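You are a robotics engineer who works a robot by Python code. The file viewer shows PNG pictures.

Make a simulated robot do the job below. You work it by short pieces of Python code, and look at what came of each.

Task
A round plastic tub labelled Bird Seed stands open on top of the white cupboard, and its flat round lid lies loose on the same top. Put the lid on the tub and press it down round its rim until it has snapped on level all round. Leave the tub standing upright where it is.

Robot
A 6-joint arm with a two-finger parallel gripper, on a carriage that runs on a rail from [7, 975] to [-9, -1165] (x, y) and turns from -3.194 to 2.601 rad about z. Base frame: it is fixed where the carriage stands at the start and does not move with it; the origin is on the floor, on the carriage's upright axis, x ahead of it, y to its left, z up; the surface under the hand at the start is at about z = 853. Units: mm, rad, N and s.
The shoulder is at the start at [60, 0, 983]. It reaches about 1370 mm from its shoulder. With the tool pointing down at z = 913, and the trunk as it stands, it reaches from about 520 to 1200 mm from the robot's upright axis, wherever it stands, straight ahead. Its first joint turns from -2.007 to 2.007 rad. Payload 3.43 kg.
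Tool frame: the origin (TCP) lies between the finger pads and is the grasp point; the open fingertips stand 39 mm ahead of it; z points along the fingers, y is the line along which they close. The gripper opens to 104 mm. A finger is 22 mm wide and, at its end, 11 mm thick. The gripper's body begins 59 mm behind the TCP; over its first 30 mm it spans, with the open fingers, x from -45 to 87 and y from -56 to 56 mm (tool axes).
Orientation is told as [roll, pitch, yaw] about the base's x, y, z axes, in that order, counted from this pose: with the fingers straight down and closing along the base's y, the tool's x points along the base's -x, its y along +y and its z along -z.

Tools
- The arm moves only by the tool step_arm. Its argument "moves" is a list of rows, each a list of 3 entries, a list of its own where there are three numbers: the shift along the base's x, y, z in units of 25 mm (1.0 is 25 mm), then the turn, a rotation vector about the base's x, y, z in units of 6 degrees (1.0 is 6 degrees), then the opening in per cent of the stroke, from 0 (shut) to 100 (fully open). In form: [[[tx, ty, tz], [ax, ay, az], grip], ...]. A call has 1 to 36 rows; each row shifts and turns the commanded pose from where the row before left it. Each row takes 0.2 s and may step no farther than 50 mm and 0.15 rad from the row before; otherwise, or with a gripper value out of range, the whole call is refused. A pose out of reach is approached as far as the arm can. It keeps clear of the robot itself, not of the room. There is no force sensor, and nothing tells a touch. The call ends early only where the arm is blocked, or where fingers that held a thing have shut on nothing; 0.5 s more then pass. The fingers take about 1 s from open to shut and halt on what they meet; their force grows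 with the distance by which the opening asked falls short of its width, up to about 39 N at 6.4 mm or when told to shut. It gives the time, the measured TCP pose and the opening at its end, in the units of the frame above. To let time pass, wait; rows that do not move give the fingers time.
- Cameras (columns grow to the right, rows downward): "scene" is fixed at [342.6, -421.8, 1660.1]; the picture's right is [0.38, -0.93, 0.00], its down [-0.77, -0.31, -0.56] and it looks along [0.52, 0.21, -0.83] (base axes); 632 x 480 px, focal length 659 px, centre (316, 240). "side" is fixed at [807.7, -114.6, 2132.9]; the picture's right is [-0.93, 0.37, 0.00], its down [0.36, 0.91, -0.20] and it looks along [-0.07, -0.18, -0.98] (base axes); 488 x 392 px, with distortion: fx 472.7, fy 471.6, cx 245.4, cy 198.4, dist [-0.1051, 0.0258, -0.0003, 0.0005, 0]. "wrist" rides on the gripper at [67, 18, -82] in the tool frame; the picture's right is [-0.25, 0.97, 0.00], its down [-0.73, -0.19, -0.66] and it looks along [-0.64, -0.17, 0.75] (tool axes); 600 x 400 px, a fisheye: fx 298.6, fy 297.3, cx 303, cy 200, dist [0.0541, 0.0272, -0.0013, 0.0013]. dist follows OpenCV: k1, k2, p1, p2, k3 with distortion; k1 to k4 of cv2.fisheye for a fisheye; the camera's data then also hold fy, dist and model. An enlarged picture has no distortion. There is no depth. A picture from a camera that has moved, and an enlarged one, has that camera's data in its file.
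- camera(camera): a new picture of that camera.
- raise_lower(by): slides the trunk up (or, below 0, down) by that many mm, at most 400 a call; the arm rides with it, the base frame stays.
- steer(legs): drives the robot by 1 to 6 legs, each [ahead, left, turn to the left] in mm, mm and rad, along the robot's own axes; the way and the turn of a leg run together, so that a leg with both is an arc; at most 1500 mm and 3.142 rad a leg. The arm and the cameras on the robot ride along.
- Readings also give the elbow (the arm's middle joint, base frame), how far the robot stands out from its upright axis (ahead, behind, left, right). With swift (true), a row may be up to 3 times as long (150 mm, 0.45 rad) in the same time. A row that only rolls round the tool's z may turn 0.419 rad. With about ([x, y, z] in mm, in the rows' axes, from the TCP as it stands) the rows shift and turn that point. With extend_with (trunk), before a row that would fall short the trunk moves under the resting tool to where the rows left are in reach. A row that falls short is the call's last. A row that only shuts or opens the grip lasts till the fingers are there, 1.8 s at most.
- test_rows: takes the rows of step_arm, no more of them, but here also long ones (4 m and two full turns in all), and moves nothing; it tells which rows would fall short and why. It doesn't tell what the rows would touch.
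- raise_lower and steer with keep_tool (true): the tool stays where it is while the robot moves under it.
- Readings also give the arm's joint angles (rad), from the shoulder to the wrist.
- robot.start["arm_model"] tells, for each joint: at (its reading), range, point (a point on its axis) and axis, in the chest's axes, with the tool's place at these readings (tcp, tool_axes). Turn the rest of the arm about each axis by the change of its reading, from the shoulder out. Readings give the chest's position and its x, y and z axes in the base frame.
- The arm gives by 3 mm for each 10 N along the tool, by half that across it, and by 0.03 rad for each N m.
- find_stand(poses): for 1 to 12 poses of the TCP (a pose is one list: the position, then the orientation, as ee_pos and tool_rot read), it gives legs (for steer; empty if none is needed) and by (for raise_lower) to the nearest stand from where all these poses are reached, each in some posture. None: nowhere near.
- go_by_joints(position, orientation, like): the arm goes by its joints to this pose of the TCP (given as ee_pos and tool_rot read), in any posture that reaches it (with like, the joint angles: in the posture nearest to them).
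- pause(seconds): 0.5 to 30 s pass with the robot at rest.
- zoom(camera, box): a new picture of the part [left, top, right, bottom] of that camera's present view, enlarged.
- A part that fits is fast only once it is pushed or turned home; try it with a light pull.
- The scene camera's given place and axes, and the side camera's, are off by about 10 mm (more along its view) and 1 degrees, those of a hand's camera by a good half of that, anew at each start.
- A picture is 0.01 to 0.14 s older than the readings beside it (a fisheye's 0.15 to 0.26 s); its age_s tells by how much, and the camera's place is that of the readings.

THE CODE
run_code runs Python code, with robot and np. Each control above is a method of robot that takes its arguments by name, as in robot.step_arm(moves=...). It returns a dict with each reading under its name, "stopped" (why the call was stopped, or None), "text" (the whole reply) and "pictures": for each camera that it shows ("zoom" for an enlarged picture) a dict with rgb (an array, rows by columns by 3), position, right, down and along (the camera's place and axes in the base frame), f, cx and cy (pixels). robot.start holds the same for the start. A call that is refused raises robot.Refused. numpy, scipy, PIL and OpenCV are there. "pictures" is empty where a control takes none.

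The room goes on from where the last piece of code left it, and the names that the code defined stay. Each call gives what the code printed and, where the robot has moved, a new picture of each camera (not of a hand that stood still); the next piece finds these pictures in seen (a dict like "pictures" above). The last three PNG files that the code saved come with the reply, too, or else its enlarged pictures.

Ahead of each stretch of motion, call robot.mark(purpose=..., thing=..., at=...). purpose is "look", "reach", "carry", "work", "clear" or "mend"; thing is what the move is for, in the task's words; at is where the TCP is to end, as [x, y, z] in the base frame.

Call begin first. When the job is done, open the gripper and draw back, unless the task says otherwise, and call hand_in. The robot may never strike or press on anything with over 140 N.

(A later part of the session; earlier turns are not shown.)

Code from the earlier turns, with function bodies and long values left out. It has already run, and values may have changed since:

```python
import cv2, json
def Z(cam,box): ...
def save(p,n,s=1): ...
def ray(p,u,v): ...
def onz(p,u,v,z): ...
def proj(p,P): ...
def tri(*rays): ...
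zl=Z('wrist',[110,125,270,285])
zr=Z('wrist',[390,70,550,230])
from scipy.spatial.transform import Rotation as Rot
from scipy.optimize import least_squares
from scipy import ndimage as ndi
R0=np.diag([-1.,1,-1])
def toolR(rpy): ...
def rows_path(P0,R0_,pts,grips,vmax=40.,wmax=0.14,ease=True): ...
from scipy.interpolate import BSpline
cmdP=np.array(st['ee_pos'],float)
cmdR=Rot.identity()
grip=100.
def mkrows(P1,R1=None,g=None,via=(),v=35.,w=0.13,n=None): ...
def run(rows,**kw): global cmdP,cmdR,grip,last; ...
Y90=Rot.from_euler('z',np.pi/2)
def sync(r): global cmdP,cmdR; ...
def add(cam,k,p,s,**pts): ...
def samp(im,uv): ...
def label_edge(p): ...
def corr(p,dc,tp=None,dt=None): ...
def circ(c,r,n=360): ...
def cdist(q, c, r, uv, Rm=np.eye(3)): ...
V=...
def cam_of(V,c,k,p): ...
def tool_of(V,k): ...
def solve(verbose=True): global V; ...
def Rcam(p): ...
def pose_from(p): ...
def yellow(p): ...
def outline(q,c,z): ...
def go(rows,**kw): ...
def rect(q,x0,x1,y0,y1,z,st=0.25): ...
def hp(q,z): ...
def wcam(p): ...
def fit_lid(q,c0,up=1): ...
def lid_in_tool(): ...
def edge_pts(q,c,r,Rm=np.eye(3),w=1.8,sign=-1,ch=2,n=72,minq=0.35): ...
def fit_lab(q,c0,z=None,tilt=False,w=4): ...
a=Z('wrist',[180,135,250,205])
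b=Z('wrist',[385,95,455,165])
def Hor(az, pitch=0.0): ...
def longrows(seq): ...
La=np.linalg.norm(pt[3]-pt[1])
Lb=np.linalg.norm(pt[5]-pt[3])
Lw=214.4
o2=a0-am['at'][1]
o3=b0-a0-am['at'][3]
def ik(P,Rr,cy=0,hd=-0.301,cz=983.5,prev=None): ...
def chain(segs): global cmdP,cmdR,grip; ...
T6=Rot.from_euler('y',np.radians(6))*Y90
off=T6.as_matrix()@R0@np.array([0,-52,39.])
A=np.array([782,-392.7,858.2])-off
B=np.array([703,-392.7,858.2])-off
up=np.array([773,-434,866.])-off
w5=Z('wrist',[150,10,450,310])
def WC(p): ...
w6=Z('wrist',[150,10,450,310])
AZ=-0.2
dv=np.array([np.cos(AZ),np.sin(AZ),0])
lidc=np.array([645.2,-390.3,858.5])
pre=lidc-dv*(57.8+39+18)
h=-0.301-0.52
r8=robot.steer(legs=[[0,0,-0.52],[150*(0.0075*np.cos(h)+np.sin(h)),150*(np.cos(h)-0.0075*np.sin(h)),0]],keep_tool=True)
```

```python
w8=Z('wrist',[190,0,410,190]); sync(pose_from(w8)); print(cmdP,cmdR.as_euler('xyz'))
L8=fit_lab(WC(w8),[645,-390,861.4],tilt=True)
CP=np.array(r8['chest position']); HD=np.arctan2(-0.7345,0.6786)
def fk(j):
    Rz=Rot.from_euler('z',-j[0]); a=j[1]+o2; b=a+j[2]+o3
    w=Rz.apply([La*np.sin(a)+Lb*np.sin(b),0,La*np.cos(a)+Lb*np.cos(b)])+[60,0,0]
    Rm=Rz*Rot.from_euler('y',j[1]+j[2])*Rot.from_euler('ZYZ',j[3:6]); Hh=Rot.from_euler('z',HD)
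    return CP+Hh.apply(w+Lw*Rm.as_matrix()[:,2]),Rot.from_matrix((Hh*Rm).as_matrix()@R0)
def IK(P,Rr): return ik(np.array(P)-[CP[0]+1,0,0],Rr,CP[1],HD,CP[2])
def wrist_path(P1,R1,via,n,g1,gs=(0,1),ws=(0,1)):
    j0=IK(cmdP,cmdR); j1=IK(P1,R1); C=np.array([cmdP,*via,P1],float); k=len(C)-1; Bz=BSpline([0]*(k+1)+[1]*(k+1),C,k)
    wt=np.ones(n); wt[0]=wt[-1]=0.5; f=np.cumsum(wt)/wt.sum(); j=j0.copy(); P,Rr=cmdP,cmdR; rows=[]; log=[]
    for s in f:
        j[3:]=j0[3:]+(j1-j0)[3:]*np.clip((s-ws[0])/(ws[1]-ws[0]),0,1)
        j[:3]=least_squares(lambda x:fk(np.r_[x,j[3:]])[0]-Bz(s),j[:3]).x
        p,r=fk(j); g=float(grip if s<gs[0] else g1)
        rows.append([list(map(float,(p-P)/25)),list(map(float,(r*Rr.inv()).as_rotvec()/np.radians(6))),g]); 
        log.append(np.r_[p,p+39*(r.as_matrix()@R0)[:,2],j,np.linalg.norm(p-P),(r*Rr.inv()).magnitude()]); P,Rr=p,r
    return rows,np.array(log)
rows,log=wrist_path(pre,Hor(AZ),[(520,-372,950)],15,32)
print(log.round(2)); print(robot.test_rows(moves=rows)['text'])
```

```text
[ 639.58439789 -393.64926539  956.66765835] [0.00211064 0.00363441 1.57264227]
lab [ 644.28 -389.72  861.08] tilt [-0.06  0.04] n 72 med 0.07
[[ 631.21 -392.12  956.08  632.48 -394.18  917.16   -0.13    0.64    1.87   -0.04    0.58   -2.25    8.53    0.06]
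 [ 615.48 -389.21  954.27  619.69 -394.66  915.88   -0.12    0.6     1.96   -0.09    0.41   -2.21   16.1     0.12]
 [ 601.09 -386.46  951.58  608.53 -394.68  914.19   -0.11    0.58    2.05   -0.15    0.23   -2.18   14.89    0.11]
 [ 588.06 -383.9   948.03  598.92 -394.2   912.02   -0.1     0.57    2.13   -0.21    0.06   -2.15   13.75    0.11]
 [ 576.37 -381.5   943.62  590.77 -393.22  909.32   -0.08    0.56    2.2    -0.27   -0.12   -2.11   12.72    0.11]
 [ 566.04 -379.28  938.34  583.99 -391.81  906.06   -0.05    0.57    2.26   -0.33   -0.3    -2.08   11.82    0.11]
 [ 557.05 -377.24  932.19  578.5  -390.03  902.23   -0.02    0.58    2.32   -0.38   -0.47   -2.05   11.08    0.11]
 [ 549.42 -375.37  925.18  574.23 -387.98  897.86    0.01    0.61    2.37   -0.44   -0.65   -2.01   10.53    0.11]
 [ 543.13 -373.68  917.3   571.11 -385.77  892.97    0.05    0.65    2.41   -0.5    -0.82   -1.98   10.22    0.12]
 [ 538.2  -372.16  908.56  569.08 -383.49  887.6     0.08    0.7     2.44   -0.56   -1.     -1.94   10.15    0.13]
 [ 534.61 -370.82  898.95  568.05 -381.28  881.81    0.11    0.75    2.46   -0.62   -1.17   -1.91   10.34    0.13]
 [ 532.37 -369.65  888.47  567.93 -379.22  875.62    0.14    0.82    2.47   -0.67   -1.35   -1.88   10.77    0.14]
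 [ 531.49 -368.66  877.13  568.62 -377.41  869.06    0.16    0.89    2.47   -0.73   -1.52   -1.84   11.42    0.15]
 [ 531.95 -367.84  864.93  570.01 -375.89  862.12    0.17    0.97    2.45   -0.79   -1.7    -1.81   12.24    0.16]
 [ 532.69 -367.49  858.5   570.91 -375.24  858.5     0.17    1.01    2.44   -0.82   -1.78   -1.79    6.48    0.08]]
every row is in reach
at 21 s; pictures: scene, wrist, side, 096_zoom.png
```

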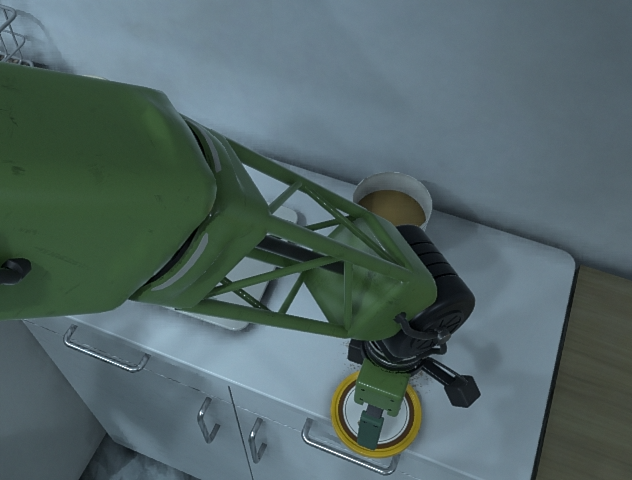

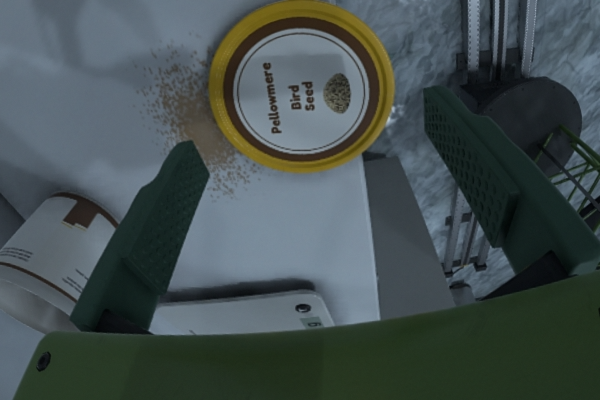

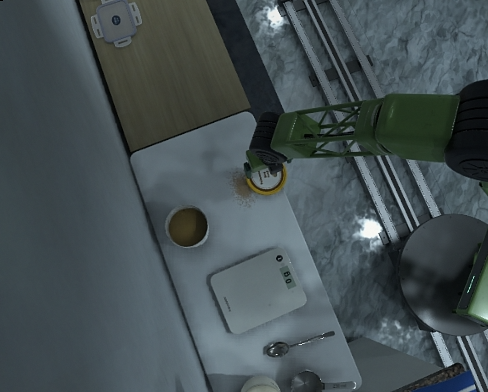

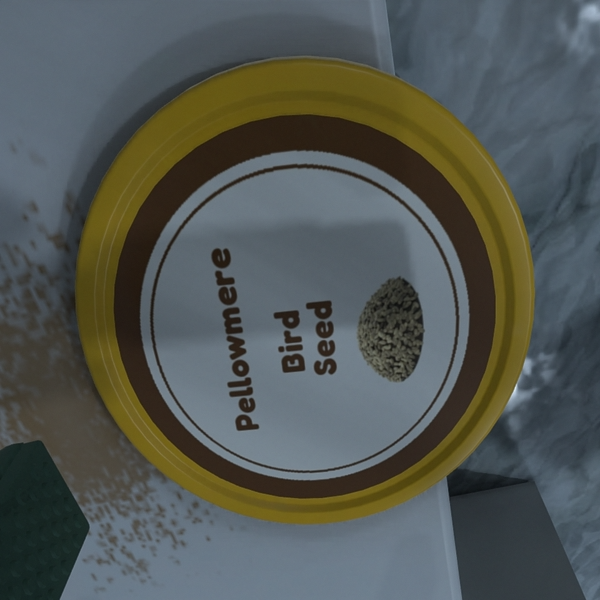

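```python
lidc=np.array([644.4,-389.8,858.5]); pre=lidc-dv*(57.8+39+16)
rows,log=wrist_path(pre,Hor(AZ),[(505,-368,945)],19,30)
print(log[:,10].round(2),log[:,-1].max())
robot.mark(purpose='reach',thing='lid',at=list(map(float,pre)))
r9=go(rows); print(r9['joint angles'])
w9=Z('wrist',[200,0,440,240]); print(pose_from(w9)['ee_pos'],(Rot.from_euler('xyz',pose_from(w9)['tool_rot'])*cmdR.inv()).as_rotvec())
s9=Z('scene',[300,355,450,480]); d9=Z('side',[235,135,335,215])
save(w9,'a.png',1.5);save(s9,'b.png',1.5);save(d9,'c.png',2)
```

```text
[ 0.6   0.46  0.33  0.19  0.06 -0.08 -0.22 -0.35 -0.49 -0.63 -0.76 -0.9  -1.03 -1.17 -1.31 -1.44 -1.58 -1.72 -1.78] 0.12725164121309987
t 25.4 cmd [ 533.8 -367.4  858.5] ee [533.3, -367.0, 859.7] [-1.574, -0.002, 1.371] grip 30.9 stopped None
[0.168, 1.011, 0.0, 2.438, -0.819, -1.789, -1.791]
[ 533.8311123  -367.68216349  859.19897764] [ 0.00172292 -0.00351624  0.00252977]
at 25 s; pictures: scene, wrist, side, a.png, b.png, c.png
```

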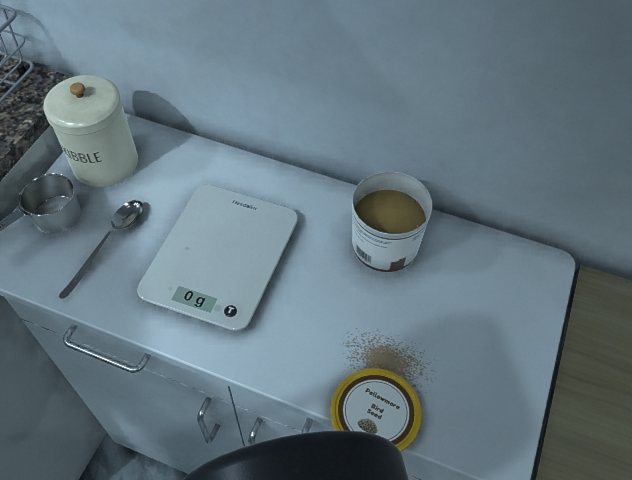

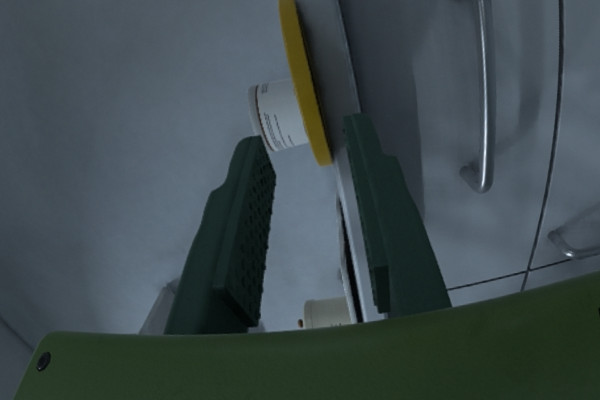

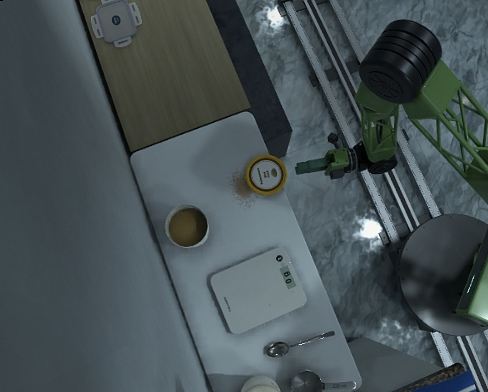

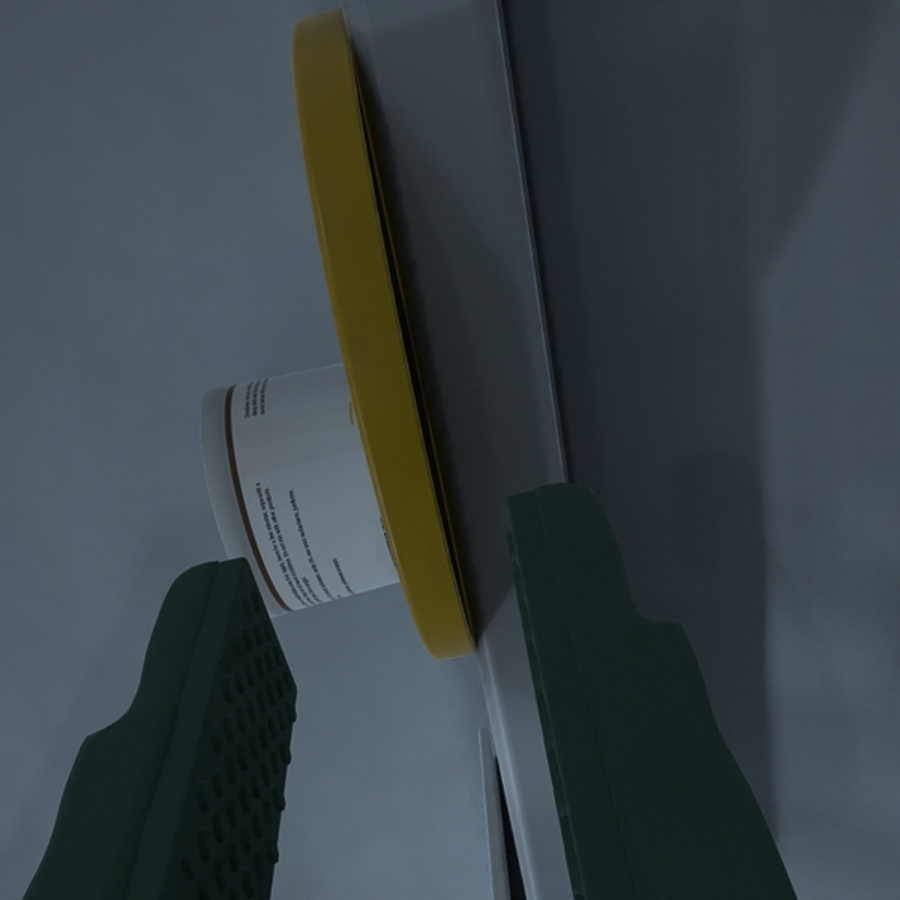

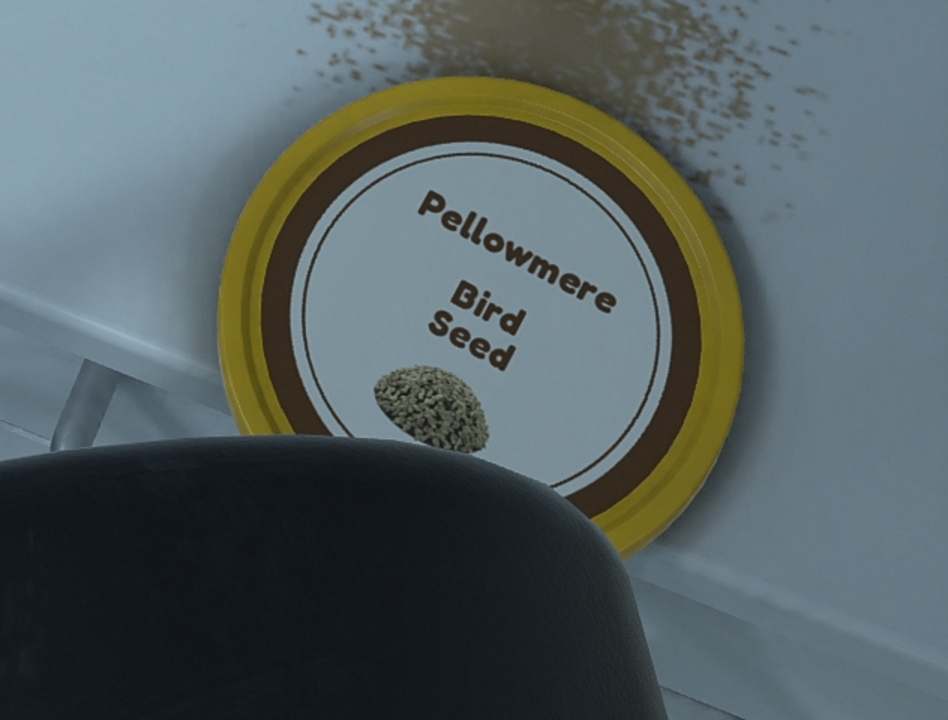

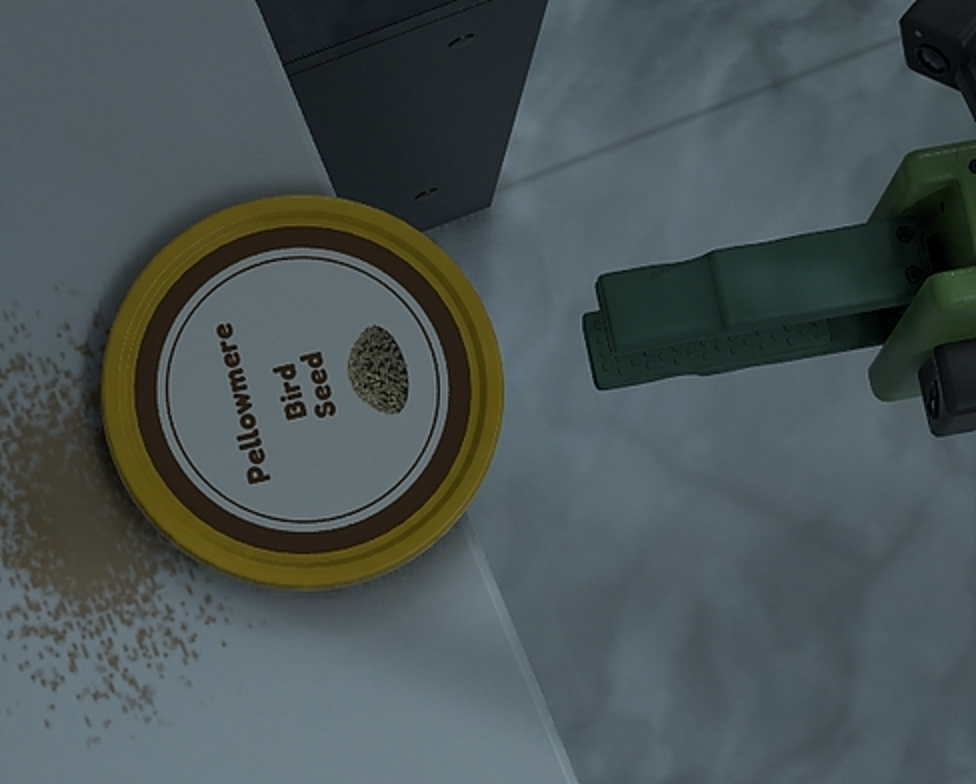

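```python
SC=lambda p:corr(p,V['scene']); DC=lambda p:corr(p,V['side'])
Ld=fit_lab(DC(d9),[645,-390,861.4],z=861.4); Ls=fit_lab(SC(s9),[645,-390,861.4],z=861.4)
def TP(p):
    q=pose_from(p); return q['ee_pos'],toolR(q['tool_rot'])
P,Rm=TP(w9)
for uv in[(581,312),(595,391)]: print('lower tip (side) in tool',(Rm.T@(onz(DC(d9),uv[0]/2,uv[1]/2,P[2]-16.2)-P)).round(1))
print('lid in tool',(Rm.T@(Ld[:3]-P)).round(1))
def overlay(q,curves,name,s=2,gain=1.6,rot=0):
    im=cv2.resize(np.clip(q['rgb']*gain,0,255).astype(np.uint8),None,fx=s,fy=s,interpolation=cv2.INTER_CUBIC)
    for c,col in curves:
        for u,v in proj(q,c)*s:
            if abs(u)<1e4 and abs(v)<1e4: cv2.circle(im,(int(u),int(v)),1,col,-1)
    save(np.rot90(im,rot).copy(),name)
def padpts(P,Rm,g): return np.array([P+Rm@[x,y,39] for x in np.linspace(-11,11,8) for y in(-g/2-.8,g/2+.8)])
overlay(WC(w9),[(circ([*Ld[:2],854.3],57.8,120),(255,0,0)),(circ([*Ld[:2],862.3],57.8,120),(0,255,0)),(circ(V['rim'][:3],54.4,60),(0,0,255)),(padpts(P,Rm,30.9),(255,255,255))],'a.png',rot=-1)
e9=Z('wrist',[285,70,355,140]); overlay(WC(e9),[(circ([*Ld[:2],854.3],57.8,120),(255,0,0))],'b.png',gain=2.5,rot=-1)
```

```text
lab [ 644.95 -389.91  861.4 ] tilt [0. 0.] n 72 med 0.08
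lab [ 644.89 -390.26  861.4 ] tilt [0. 0.] n 58 med 0.09
lower tip (side) in tool [12.6 16.3 27.4]
lower tip (side) in tool [-11.5  16.3  28. ]
lid in tool [ -0.   -1.8 113.3]
at 25 s; pictures: a.png, b.png
```

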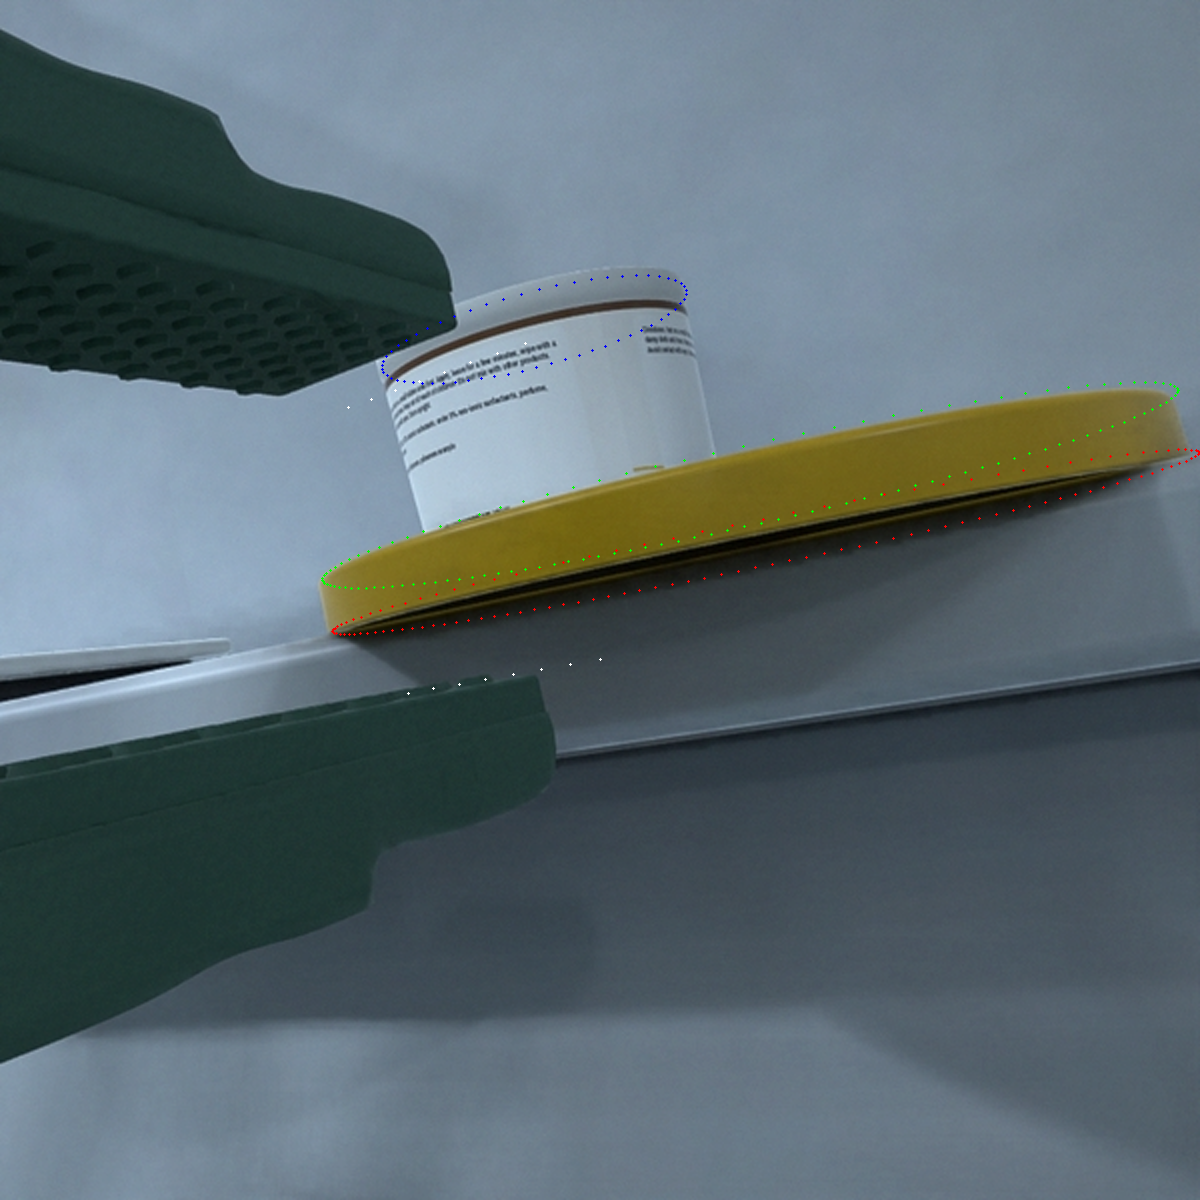

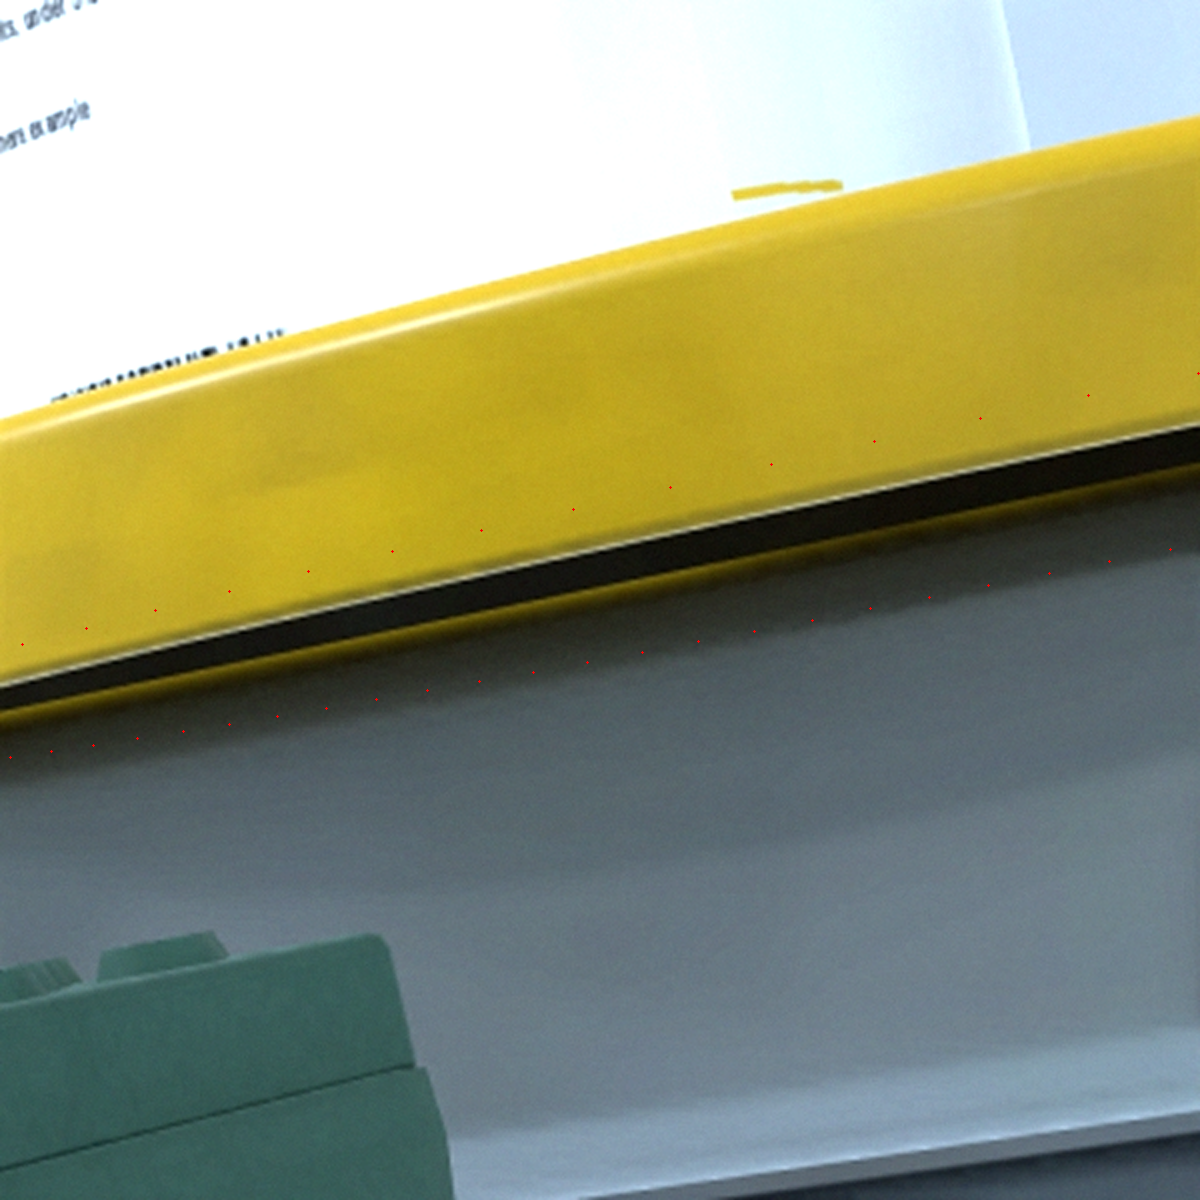

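```python
def tip_from(p,uv,x):
    o,d=ray(wcam(p),*uv); return (o+d*(x-o[0])/d[0]).round(2)
unrot=lambda X,Y:(Y/2,(1200-X)/2)
print('31 lower near',tip_from(w9,unrot(538,675),10.84),tip_from(e9,unrot(386,933),10.84))
print('31 upper near',tip_from(w9,unrot(457,326),10.84),'far',tip_from(w9,unrot(280,396),-10.84))
print('100',tip_from(a,(230/1.5,92/1.5),10.84),tip_from(a,(472/1.5,522/1.5),-10.84),tip_from(b,(408/1.5,520/1.5),-10.84))
print('104',tip_from(zl,(502/1.5,118/1.5),10.84),tip_from(zl,(607/1.5,299/1.5),-10.84),tip_from(zr,(155/1.5,426/1.5),-10.84))
def sil_fit(q,x0,free,H=8.6,Rl=57.7):
    """edge-on fit of the lid's outline: points of the yellow blob against the hull of two circles"""
    y=yellow(q); m=y>0.5*np.percentile(y[y>15],60); lab,n=ndi.label(m); m=lab==np.argmax(np.bincount(lab[m]))
    return m
print('wrist: lid silhouette tangents')
q=wcam(w9); rs=[ray(q,*unrot(X,Y)) for X,Y in[(325,607),(1181,425)]]
def f(c): return [abs(np.cross([c[0]-o[0],c[1]-o[2]],np.array([d[0],d[2]])/np.hypot(d[0],d[2])))-57.7 for o,d in rs]
print(least_squares(f,[0,113]).x)
```

```text
31 lower near [10.84 16.57 25.47] [10.84 16.51 25.4 ]
31 upper near [ 10.84 -16.36  25.24] far [-10.84 -16.46  25.91]
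100 [ 10.84 -49.89  37.78] [-10.84 -50.04  38.15] [-10.84  49.86  38.02]
104 [ 10.84 -52.99  39.19] [-10.84 -52.82  39.13] [-10.84  52.78  38.85]
wrist: lid silhouette tangents
[ -0.70286963 113.40064084]
at 25 s; pictures: none, as the robot has not moved
```

```python
tipz=lambda g:19.6+0.186*g
G=cmdP+dv*44.4+[0,0,-1.3]
robot.mark(purpose='reach',thing='lid',at=list(map(float,G)))
r10=go(mkrows(G,v=12)+[[[0,0,0],[0,0,0],30],[[0,0,0],[0,0,0],0]])
w10=Z('wrist',[200,0,440,260]); d10=Z('side',[235,135,335,215]); P,Rm=TP(w10); print(P)
Ld=fit_lab(DC(d10),[645,-390,861.4],z=861.4); print('lid in tool',(Rm.T@(Ld[:3]-P)).round(1))
overlay(WC(w10),[(circ([*Ld[:2],854.3],57.8,120),(255,0,0)),(circ([*Ld[:2],862.3],57.8,120),(0,255,0))],'a.png',rot=-1); save(d10,'b.png',2)
```

```text
t 27.5 cmd [ 577.4 -376.2  857.2] ee [575.6, -375.6, 856.9] [-1.577, -0.001, 1.374] grip 9.6 stopped None
[ 577.25368425 -376.59731197  859.25661788]
lab [ 644.72 -389.96  861.4 ] tilt [0. 0.] n 72 med 0.13
lid in tool [-0.3 -1.9 68.8]
at 28 s; pictures: scene, wrist, side, a.png, b.png
```

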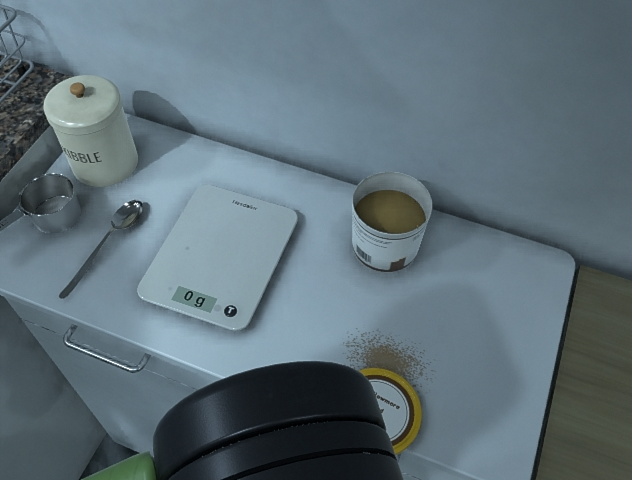

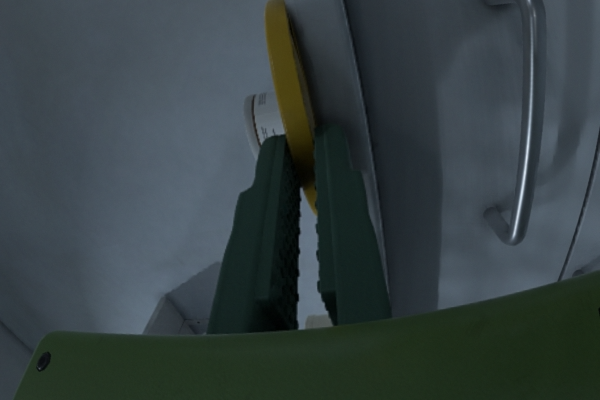

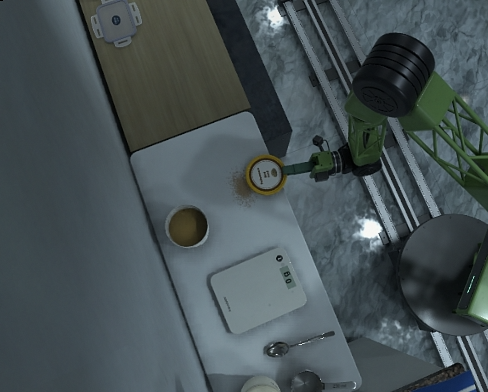

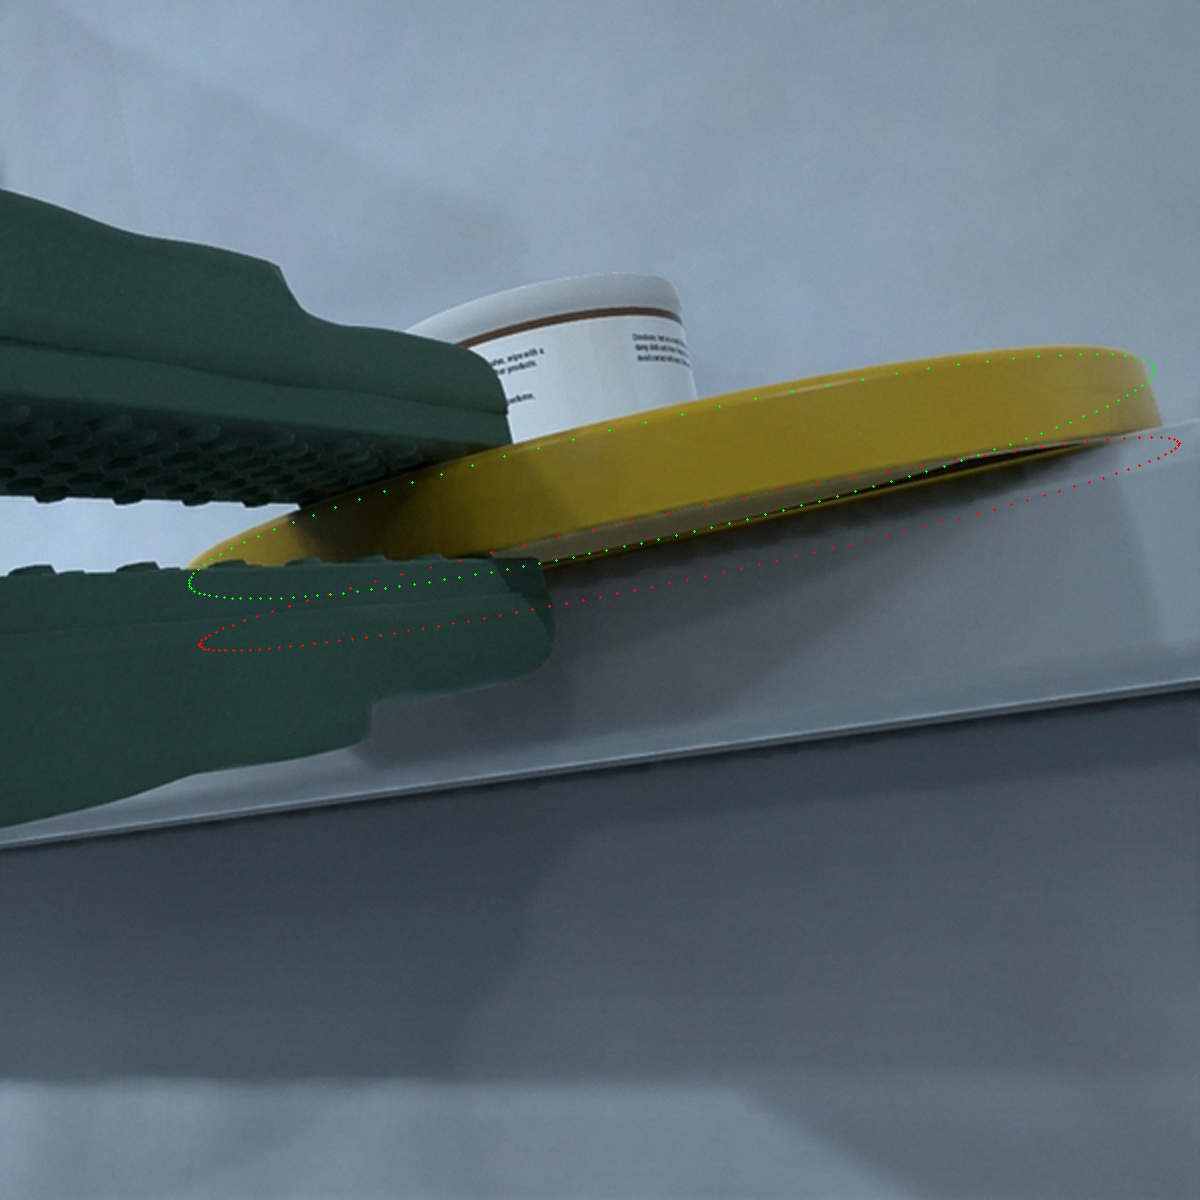

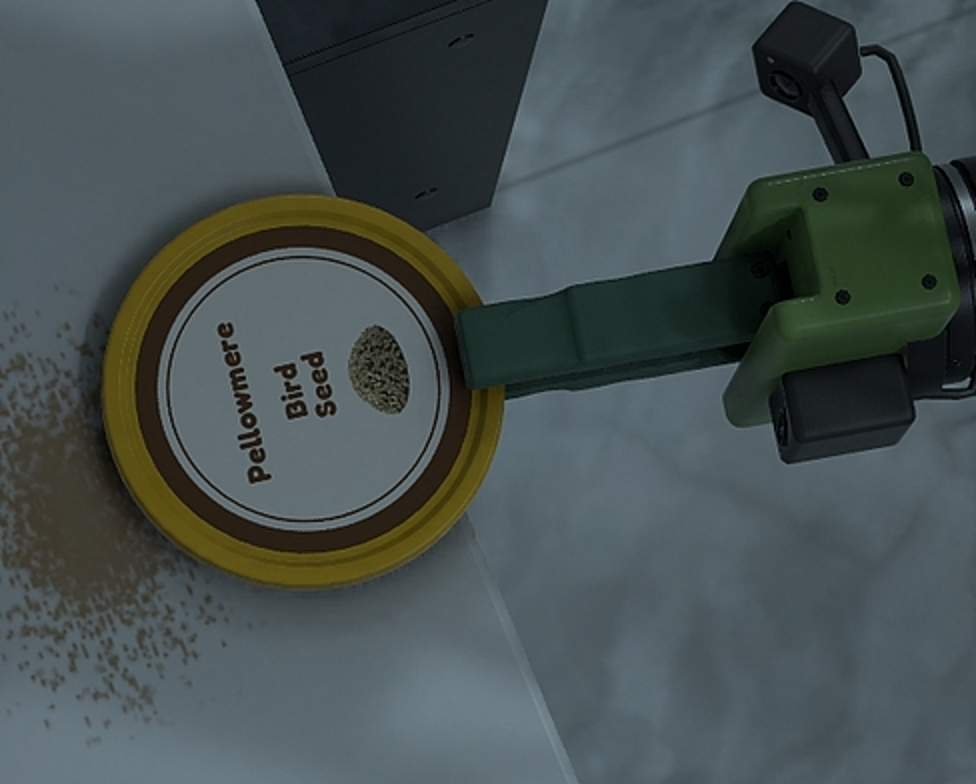

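```python
tubc=V['rim'][:3].copy()
robot.mark(purpose='carry',thing='lid',at=list(map(float,tubc-dv*78+[0,0,5])))
r11=go(mkrows(cmdP+[15,2,45],via=[cmdP+[0,0,22]],v=16))
def lid_pts(q):
    """top and bottom edge points of the lid's near side in the wrist picture (rows scanned)"""
    y=yellow(q); m=y>14; lab,n=ndi.label(m); m=lab==np.argmax(np.bincount(lab[m])); return m
w11=Z('wrist',[200,0,440,260]); d11=Z('side',[225,130,325,210]); P,Rm=TP(w11); print(P,(Rot.from_matrix(Rm@R0)*cmdR.inv()).as_rotvec())
c=P+Rm@[0,-3.5,68.8]; Ld=fit_lab(DC(d11),c,z=c[2]); print('lid in tool',(Rm.T@(Ld[:3]-P)).round(1))
def tcirc(c,r,n=120,Rl=np.eye(3)):
    t=np.linspace(0,2*np.pi,n,endpoint=False); return np.array(c)+r*np.stack([np.cos(t),0*t,np.sin(t)],1)@Rl.T
overlay(wcam(w11),[(tcirc([-.5,4.2,68.8],57.8),(255,0,0)),(tcirc([-.5,-4.2,68.8],57.8),(0,255,0))],'a.png',rot=-1)
```

```text
t 29.0 cmd [ 592.4 -374.2  902.2] ee [592.4, -375.6, 902.8] [-1.575, -0.001, 1.374] grip 10.8 stopped None
[ 592.39684165 -375.81386809  904.28817241] [ 0.00253183 -0.00297153  0.00341394]
lab [ 660.78 -385.42  907.95] tilt [0. 0.] n 42 med 0.84
lid in tool [-3.9 -3.5 69. ]
at 29 s; pictures: scene, wrist, side, a.png
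```

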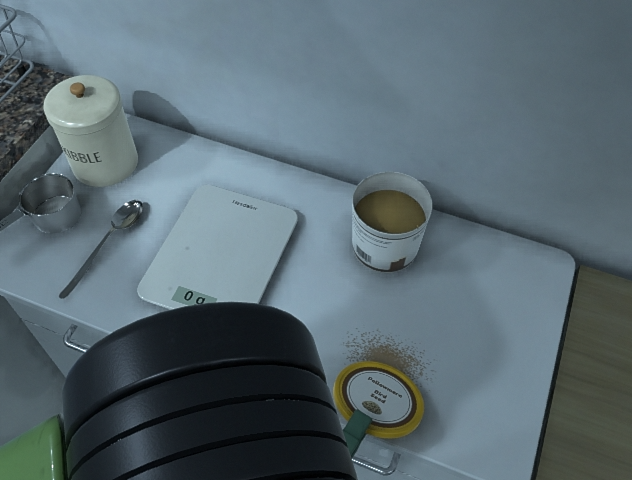

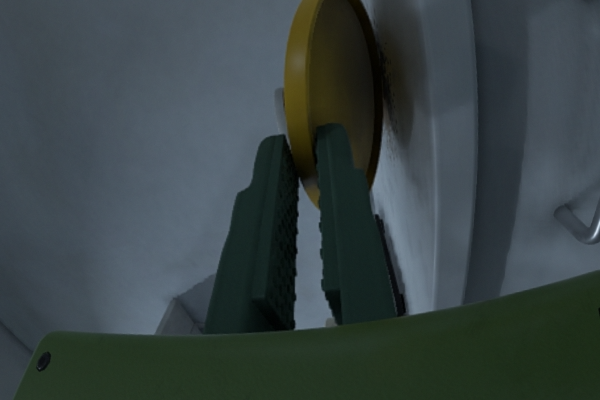

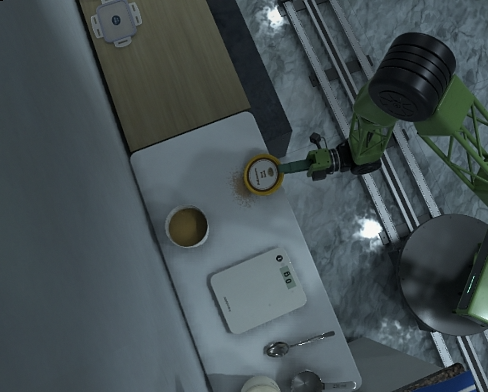

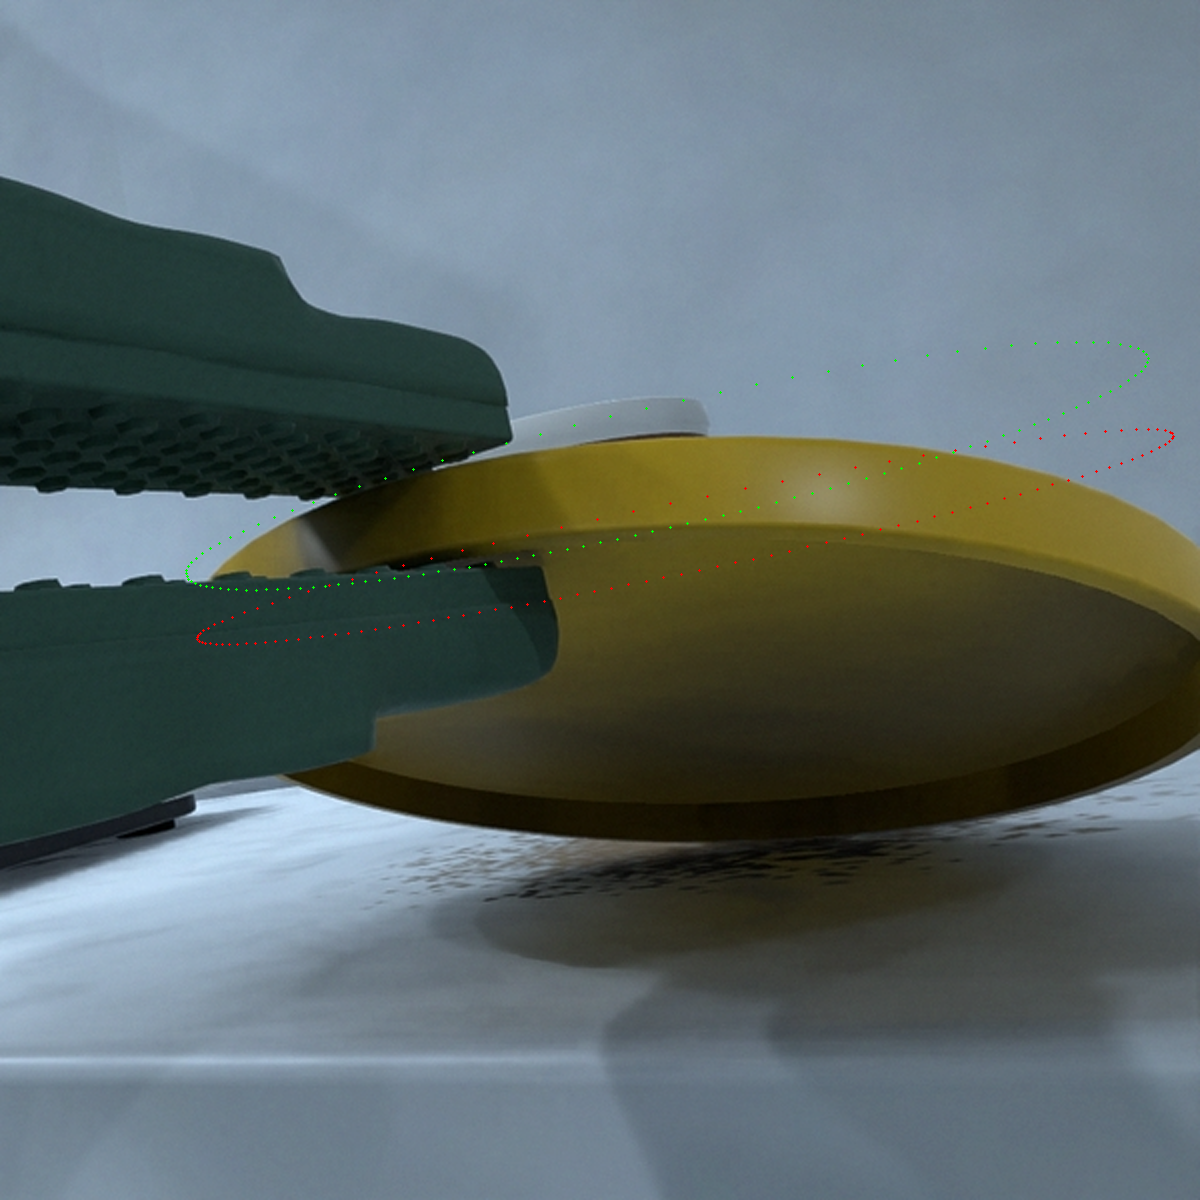

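```python
s11=Z('scene',[325,350,435,450]); e11=Z('wrist',[265,110,345,200]); 
rr=robot.camera(camera='wrist'); print(rr['text'])
def fit_multi(qs,x0,ws=(5,4,2,1)):
    x=np.array(x0,float); RR=lambda x:Rot.from_rotvec([x[3],x[4],0]).as_matrix()
    for w in ws:
        uvs=[edge_pts(q,x[:3],V['lab'][3],RR(x),w=w) for q in qs]
        s=least_squares(lambda y:np.concatenate([cdist(q,y[:3],V['lab'][3],uv,RR(y)) for q,uv in zip(qs,uvs)]),x,x_scale='jac',loss='soft_l1',f_scale=0.3); x=s.x
    print('lab',x[:3].round(2),'tilt',np.degrees(x[3:]).round(2),[len(u) for u in uvs],'med',np.median(np.abs(s.fun)).round(2)); return x
x11=fit_multi([DC(d11),SC(s11)],[657,-389,886,0.08,0.38])
Rl=Rot.from_rotvec([*x11[3:],0]).as_matrix(); bot=x11[:3]+(circ([0,0,-7.3],57.8))@Rl.T; print('lowest',bot[np.argmin(bot[:,2])])
top=x11[:3]+(circ([0,0,1],57.8))@Rl.T
print('near bottom/top in tool',Rm.T@(bot[np.argmax(bot[:,2])]-P),Rm.T@(top[np.argmax(top[:,2])]-P))
overlay(wcam(e11),[],'a.png',rot=-1,gain=3); save(s11,'b.png',2); save(d11,'c.png',2)
```

```text
taken
lab [ 656.02 -388.88  883.41] tilt [ 4.54 22.47] [72, 66] med 0.18
lowest [ 705.49297906 -398.43696167  854.1708769 ]
near bottom/top in tool [0.66992375 5.10850135 8.8559159 ] [ 0.65547516 -2.52808452 12.10743054]
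at 29 s; pictures: a.png, b.png, c.png
```

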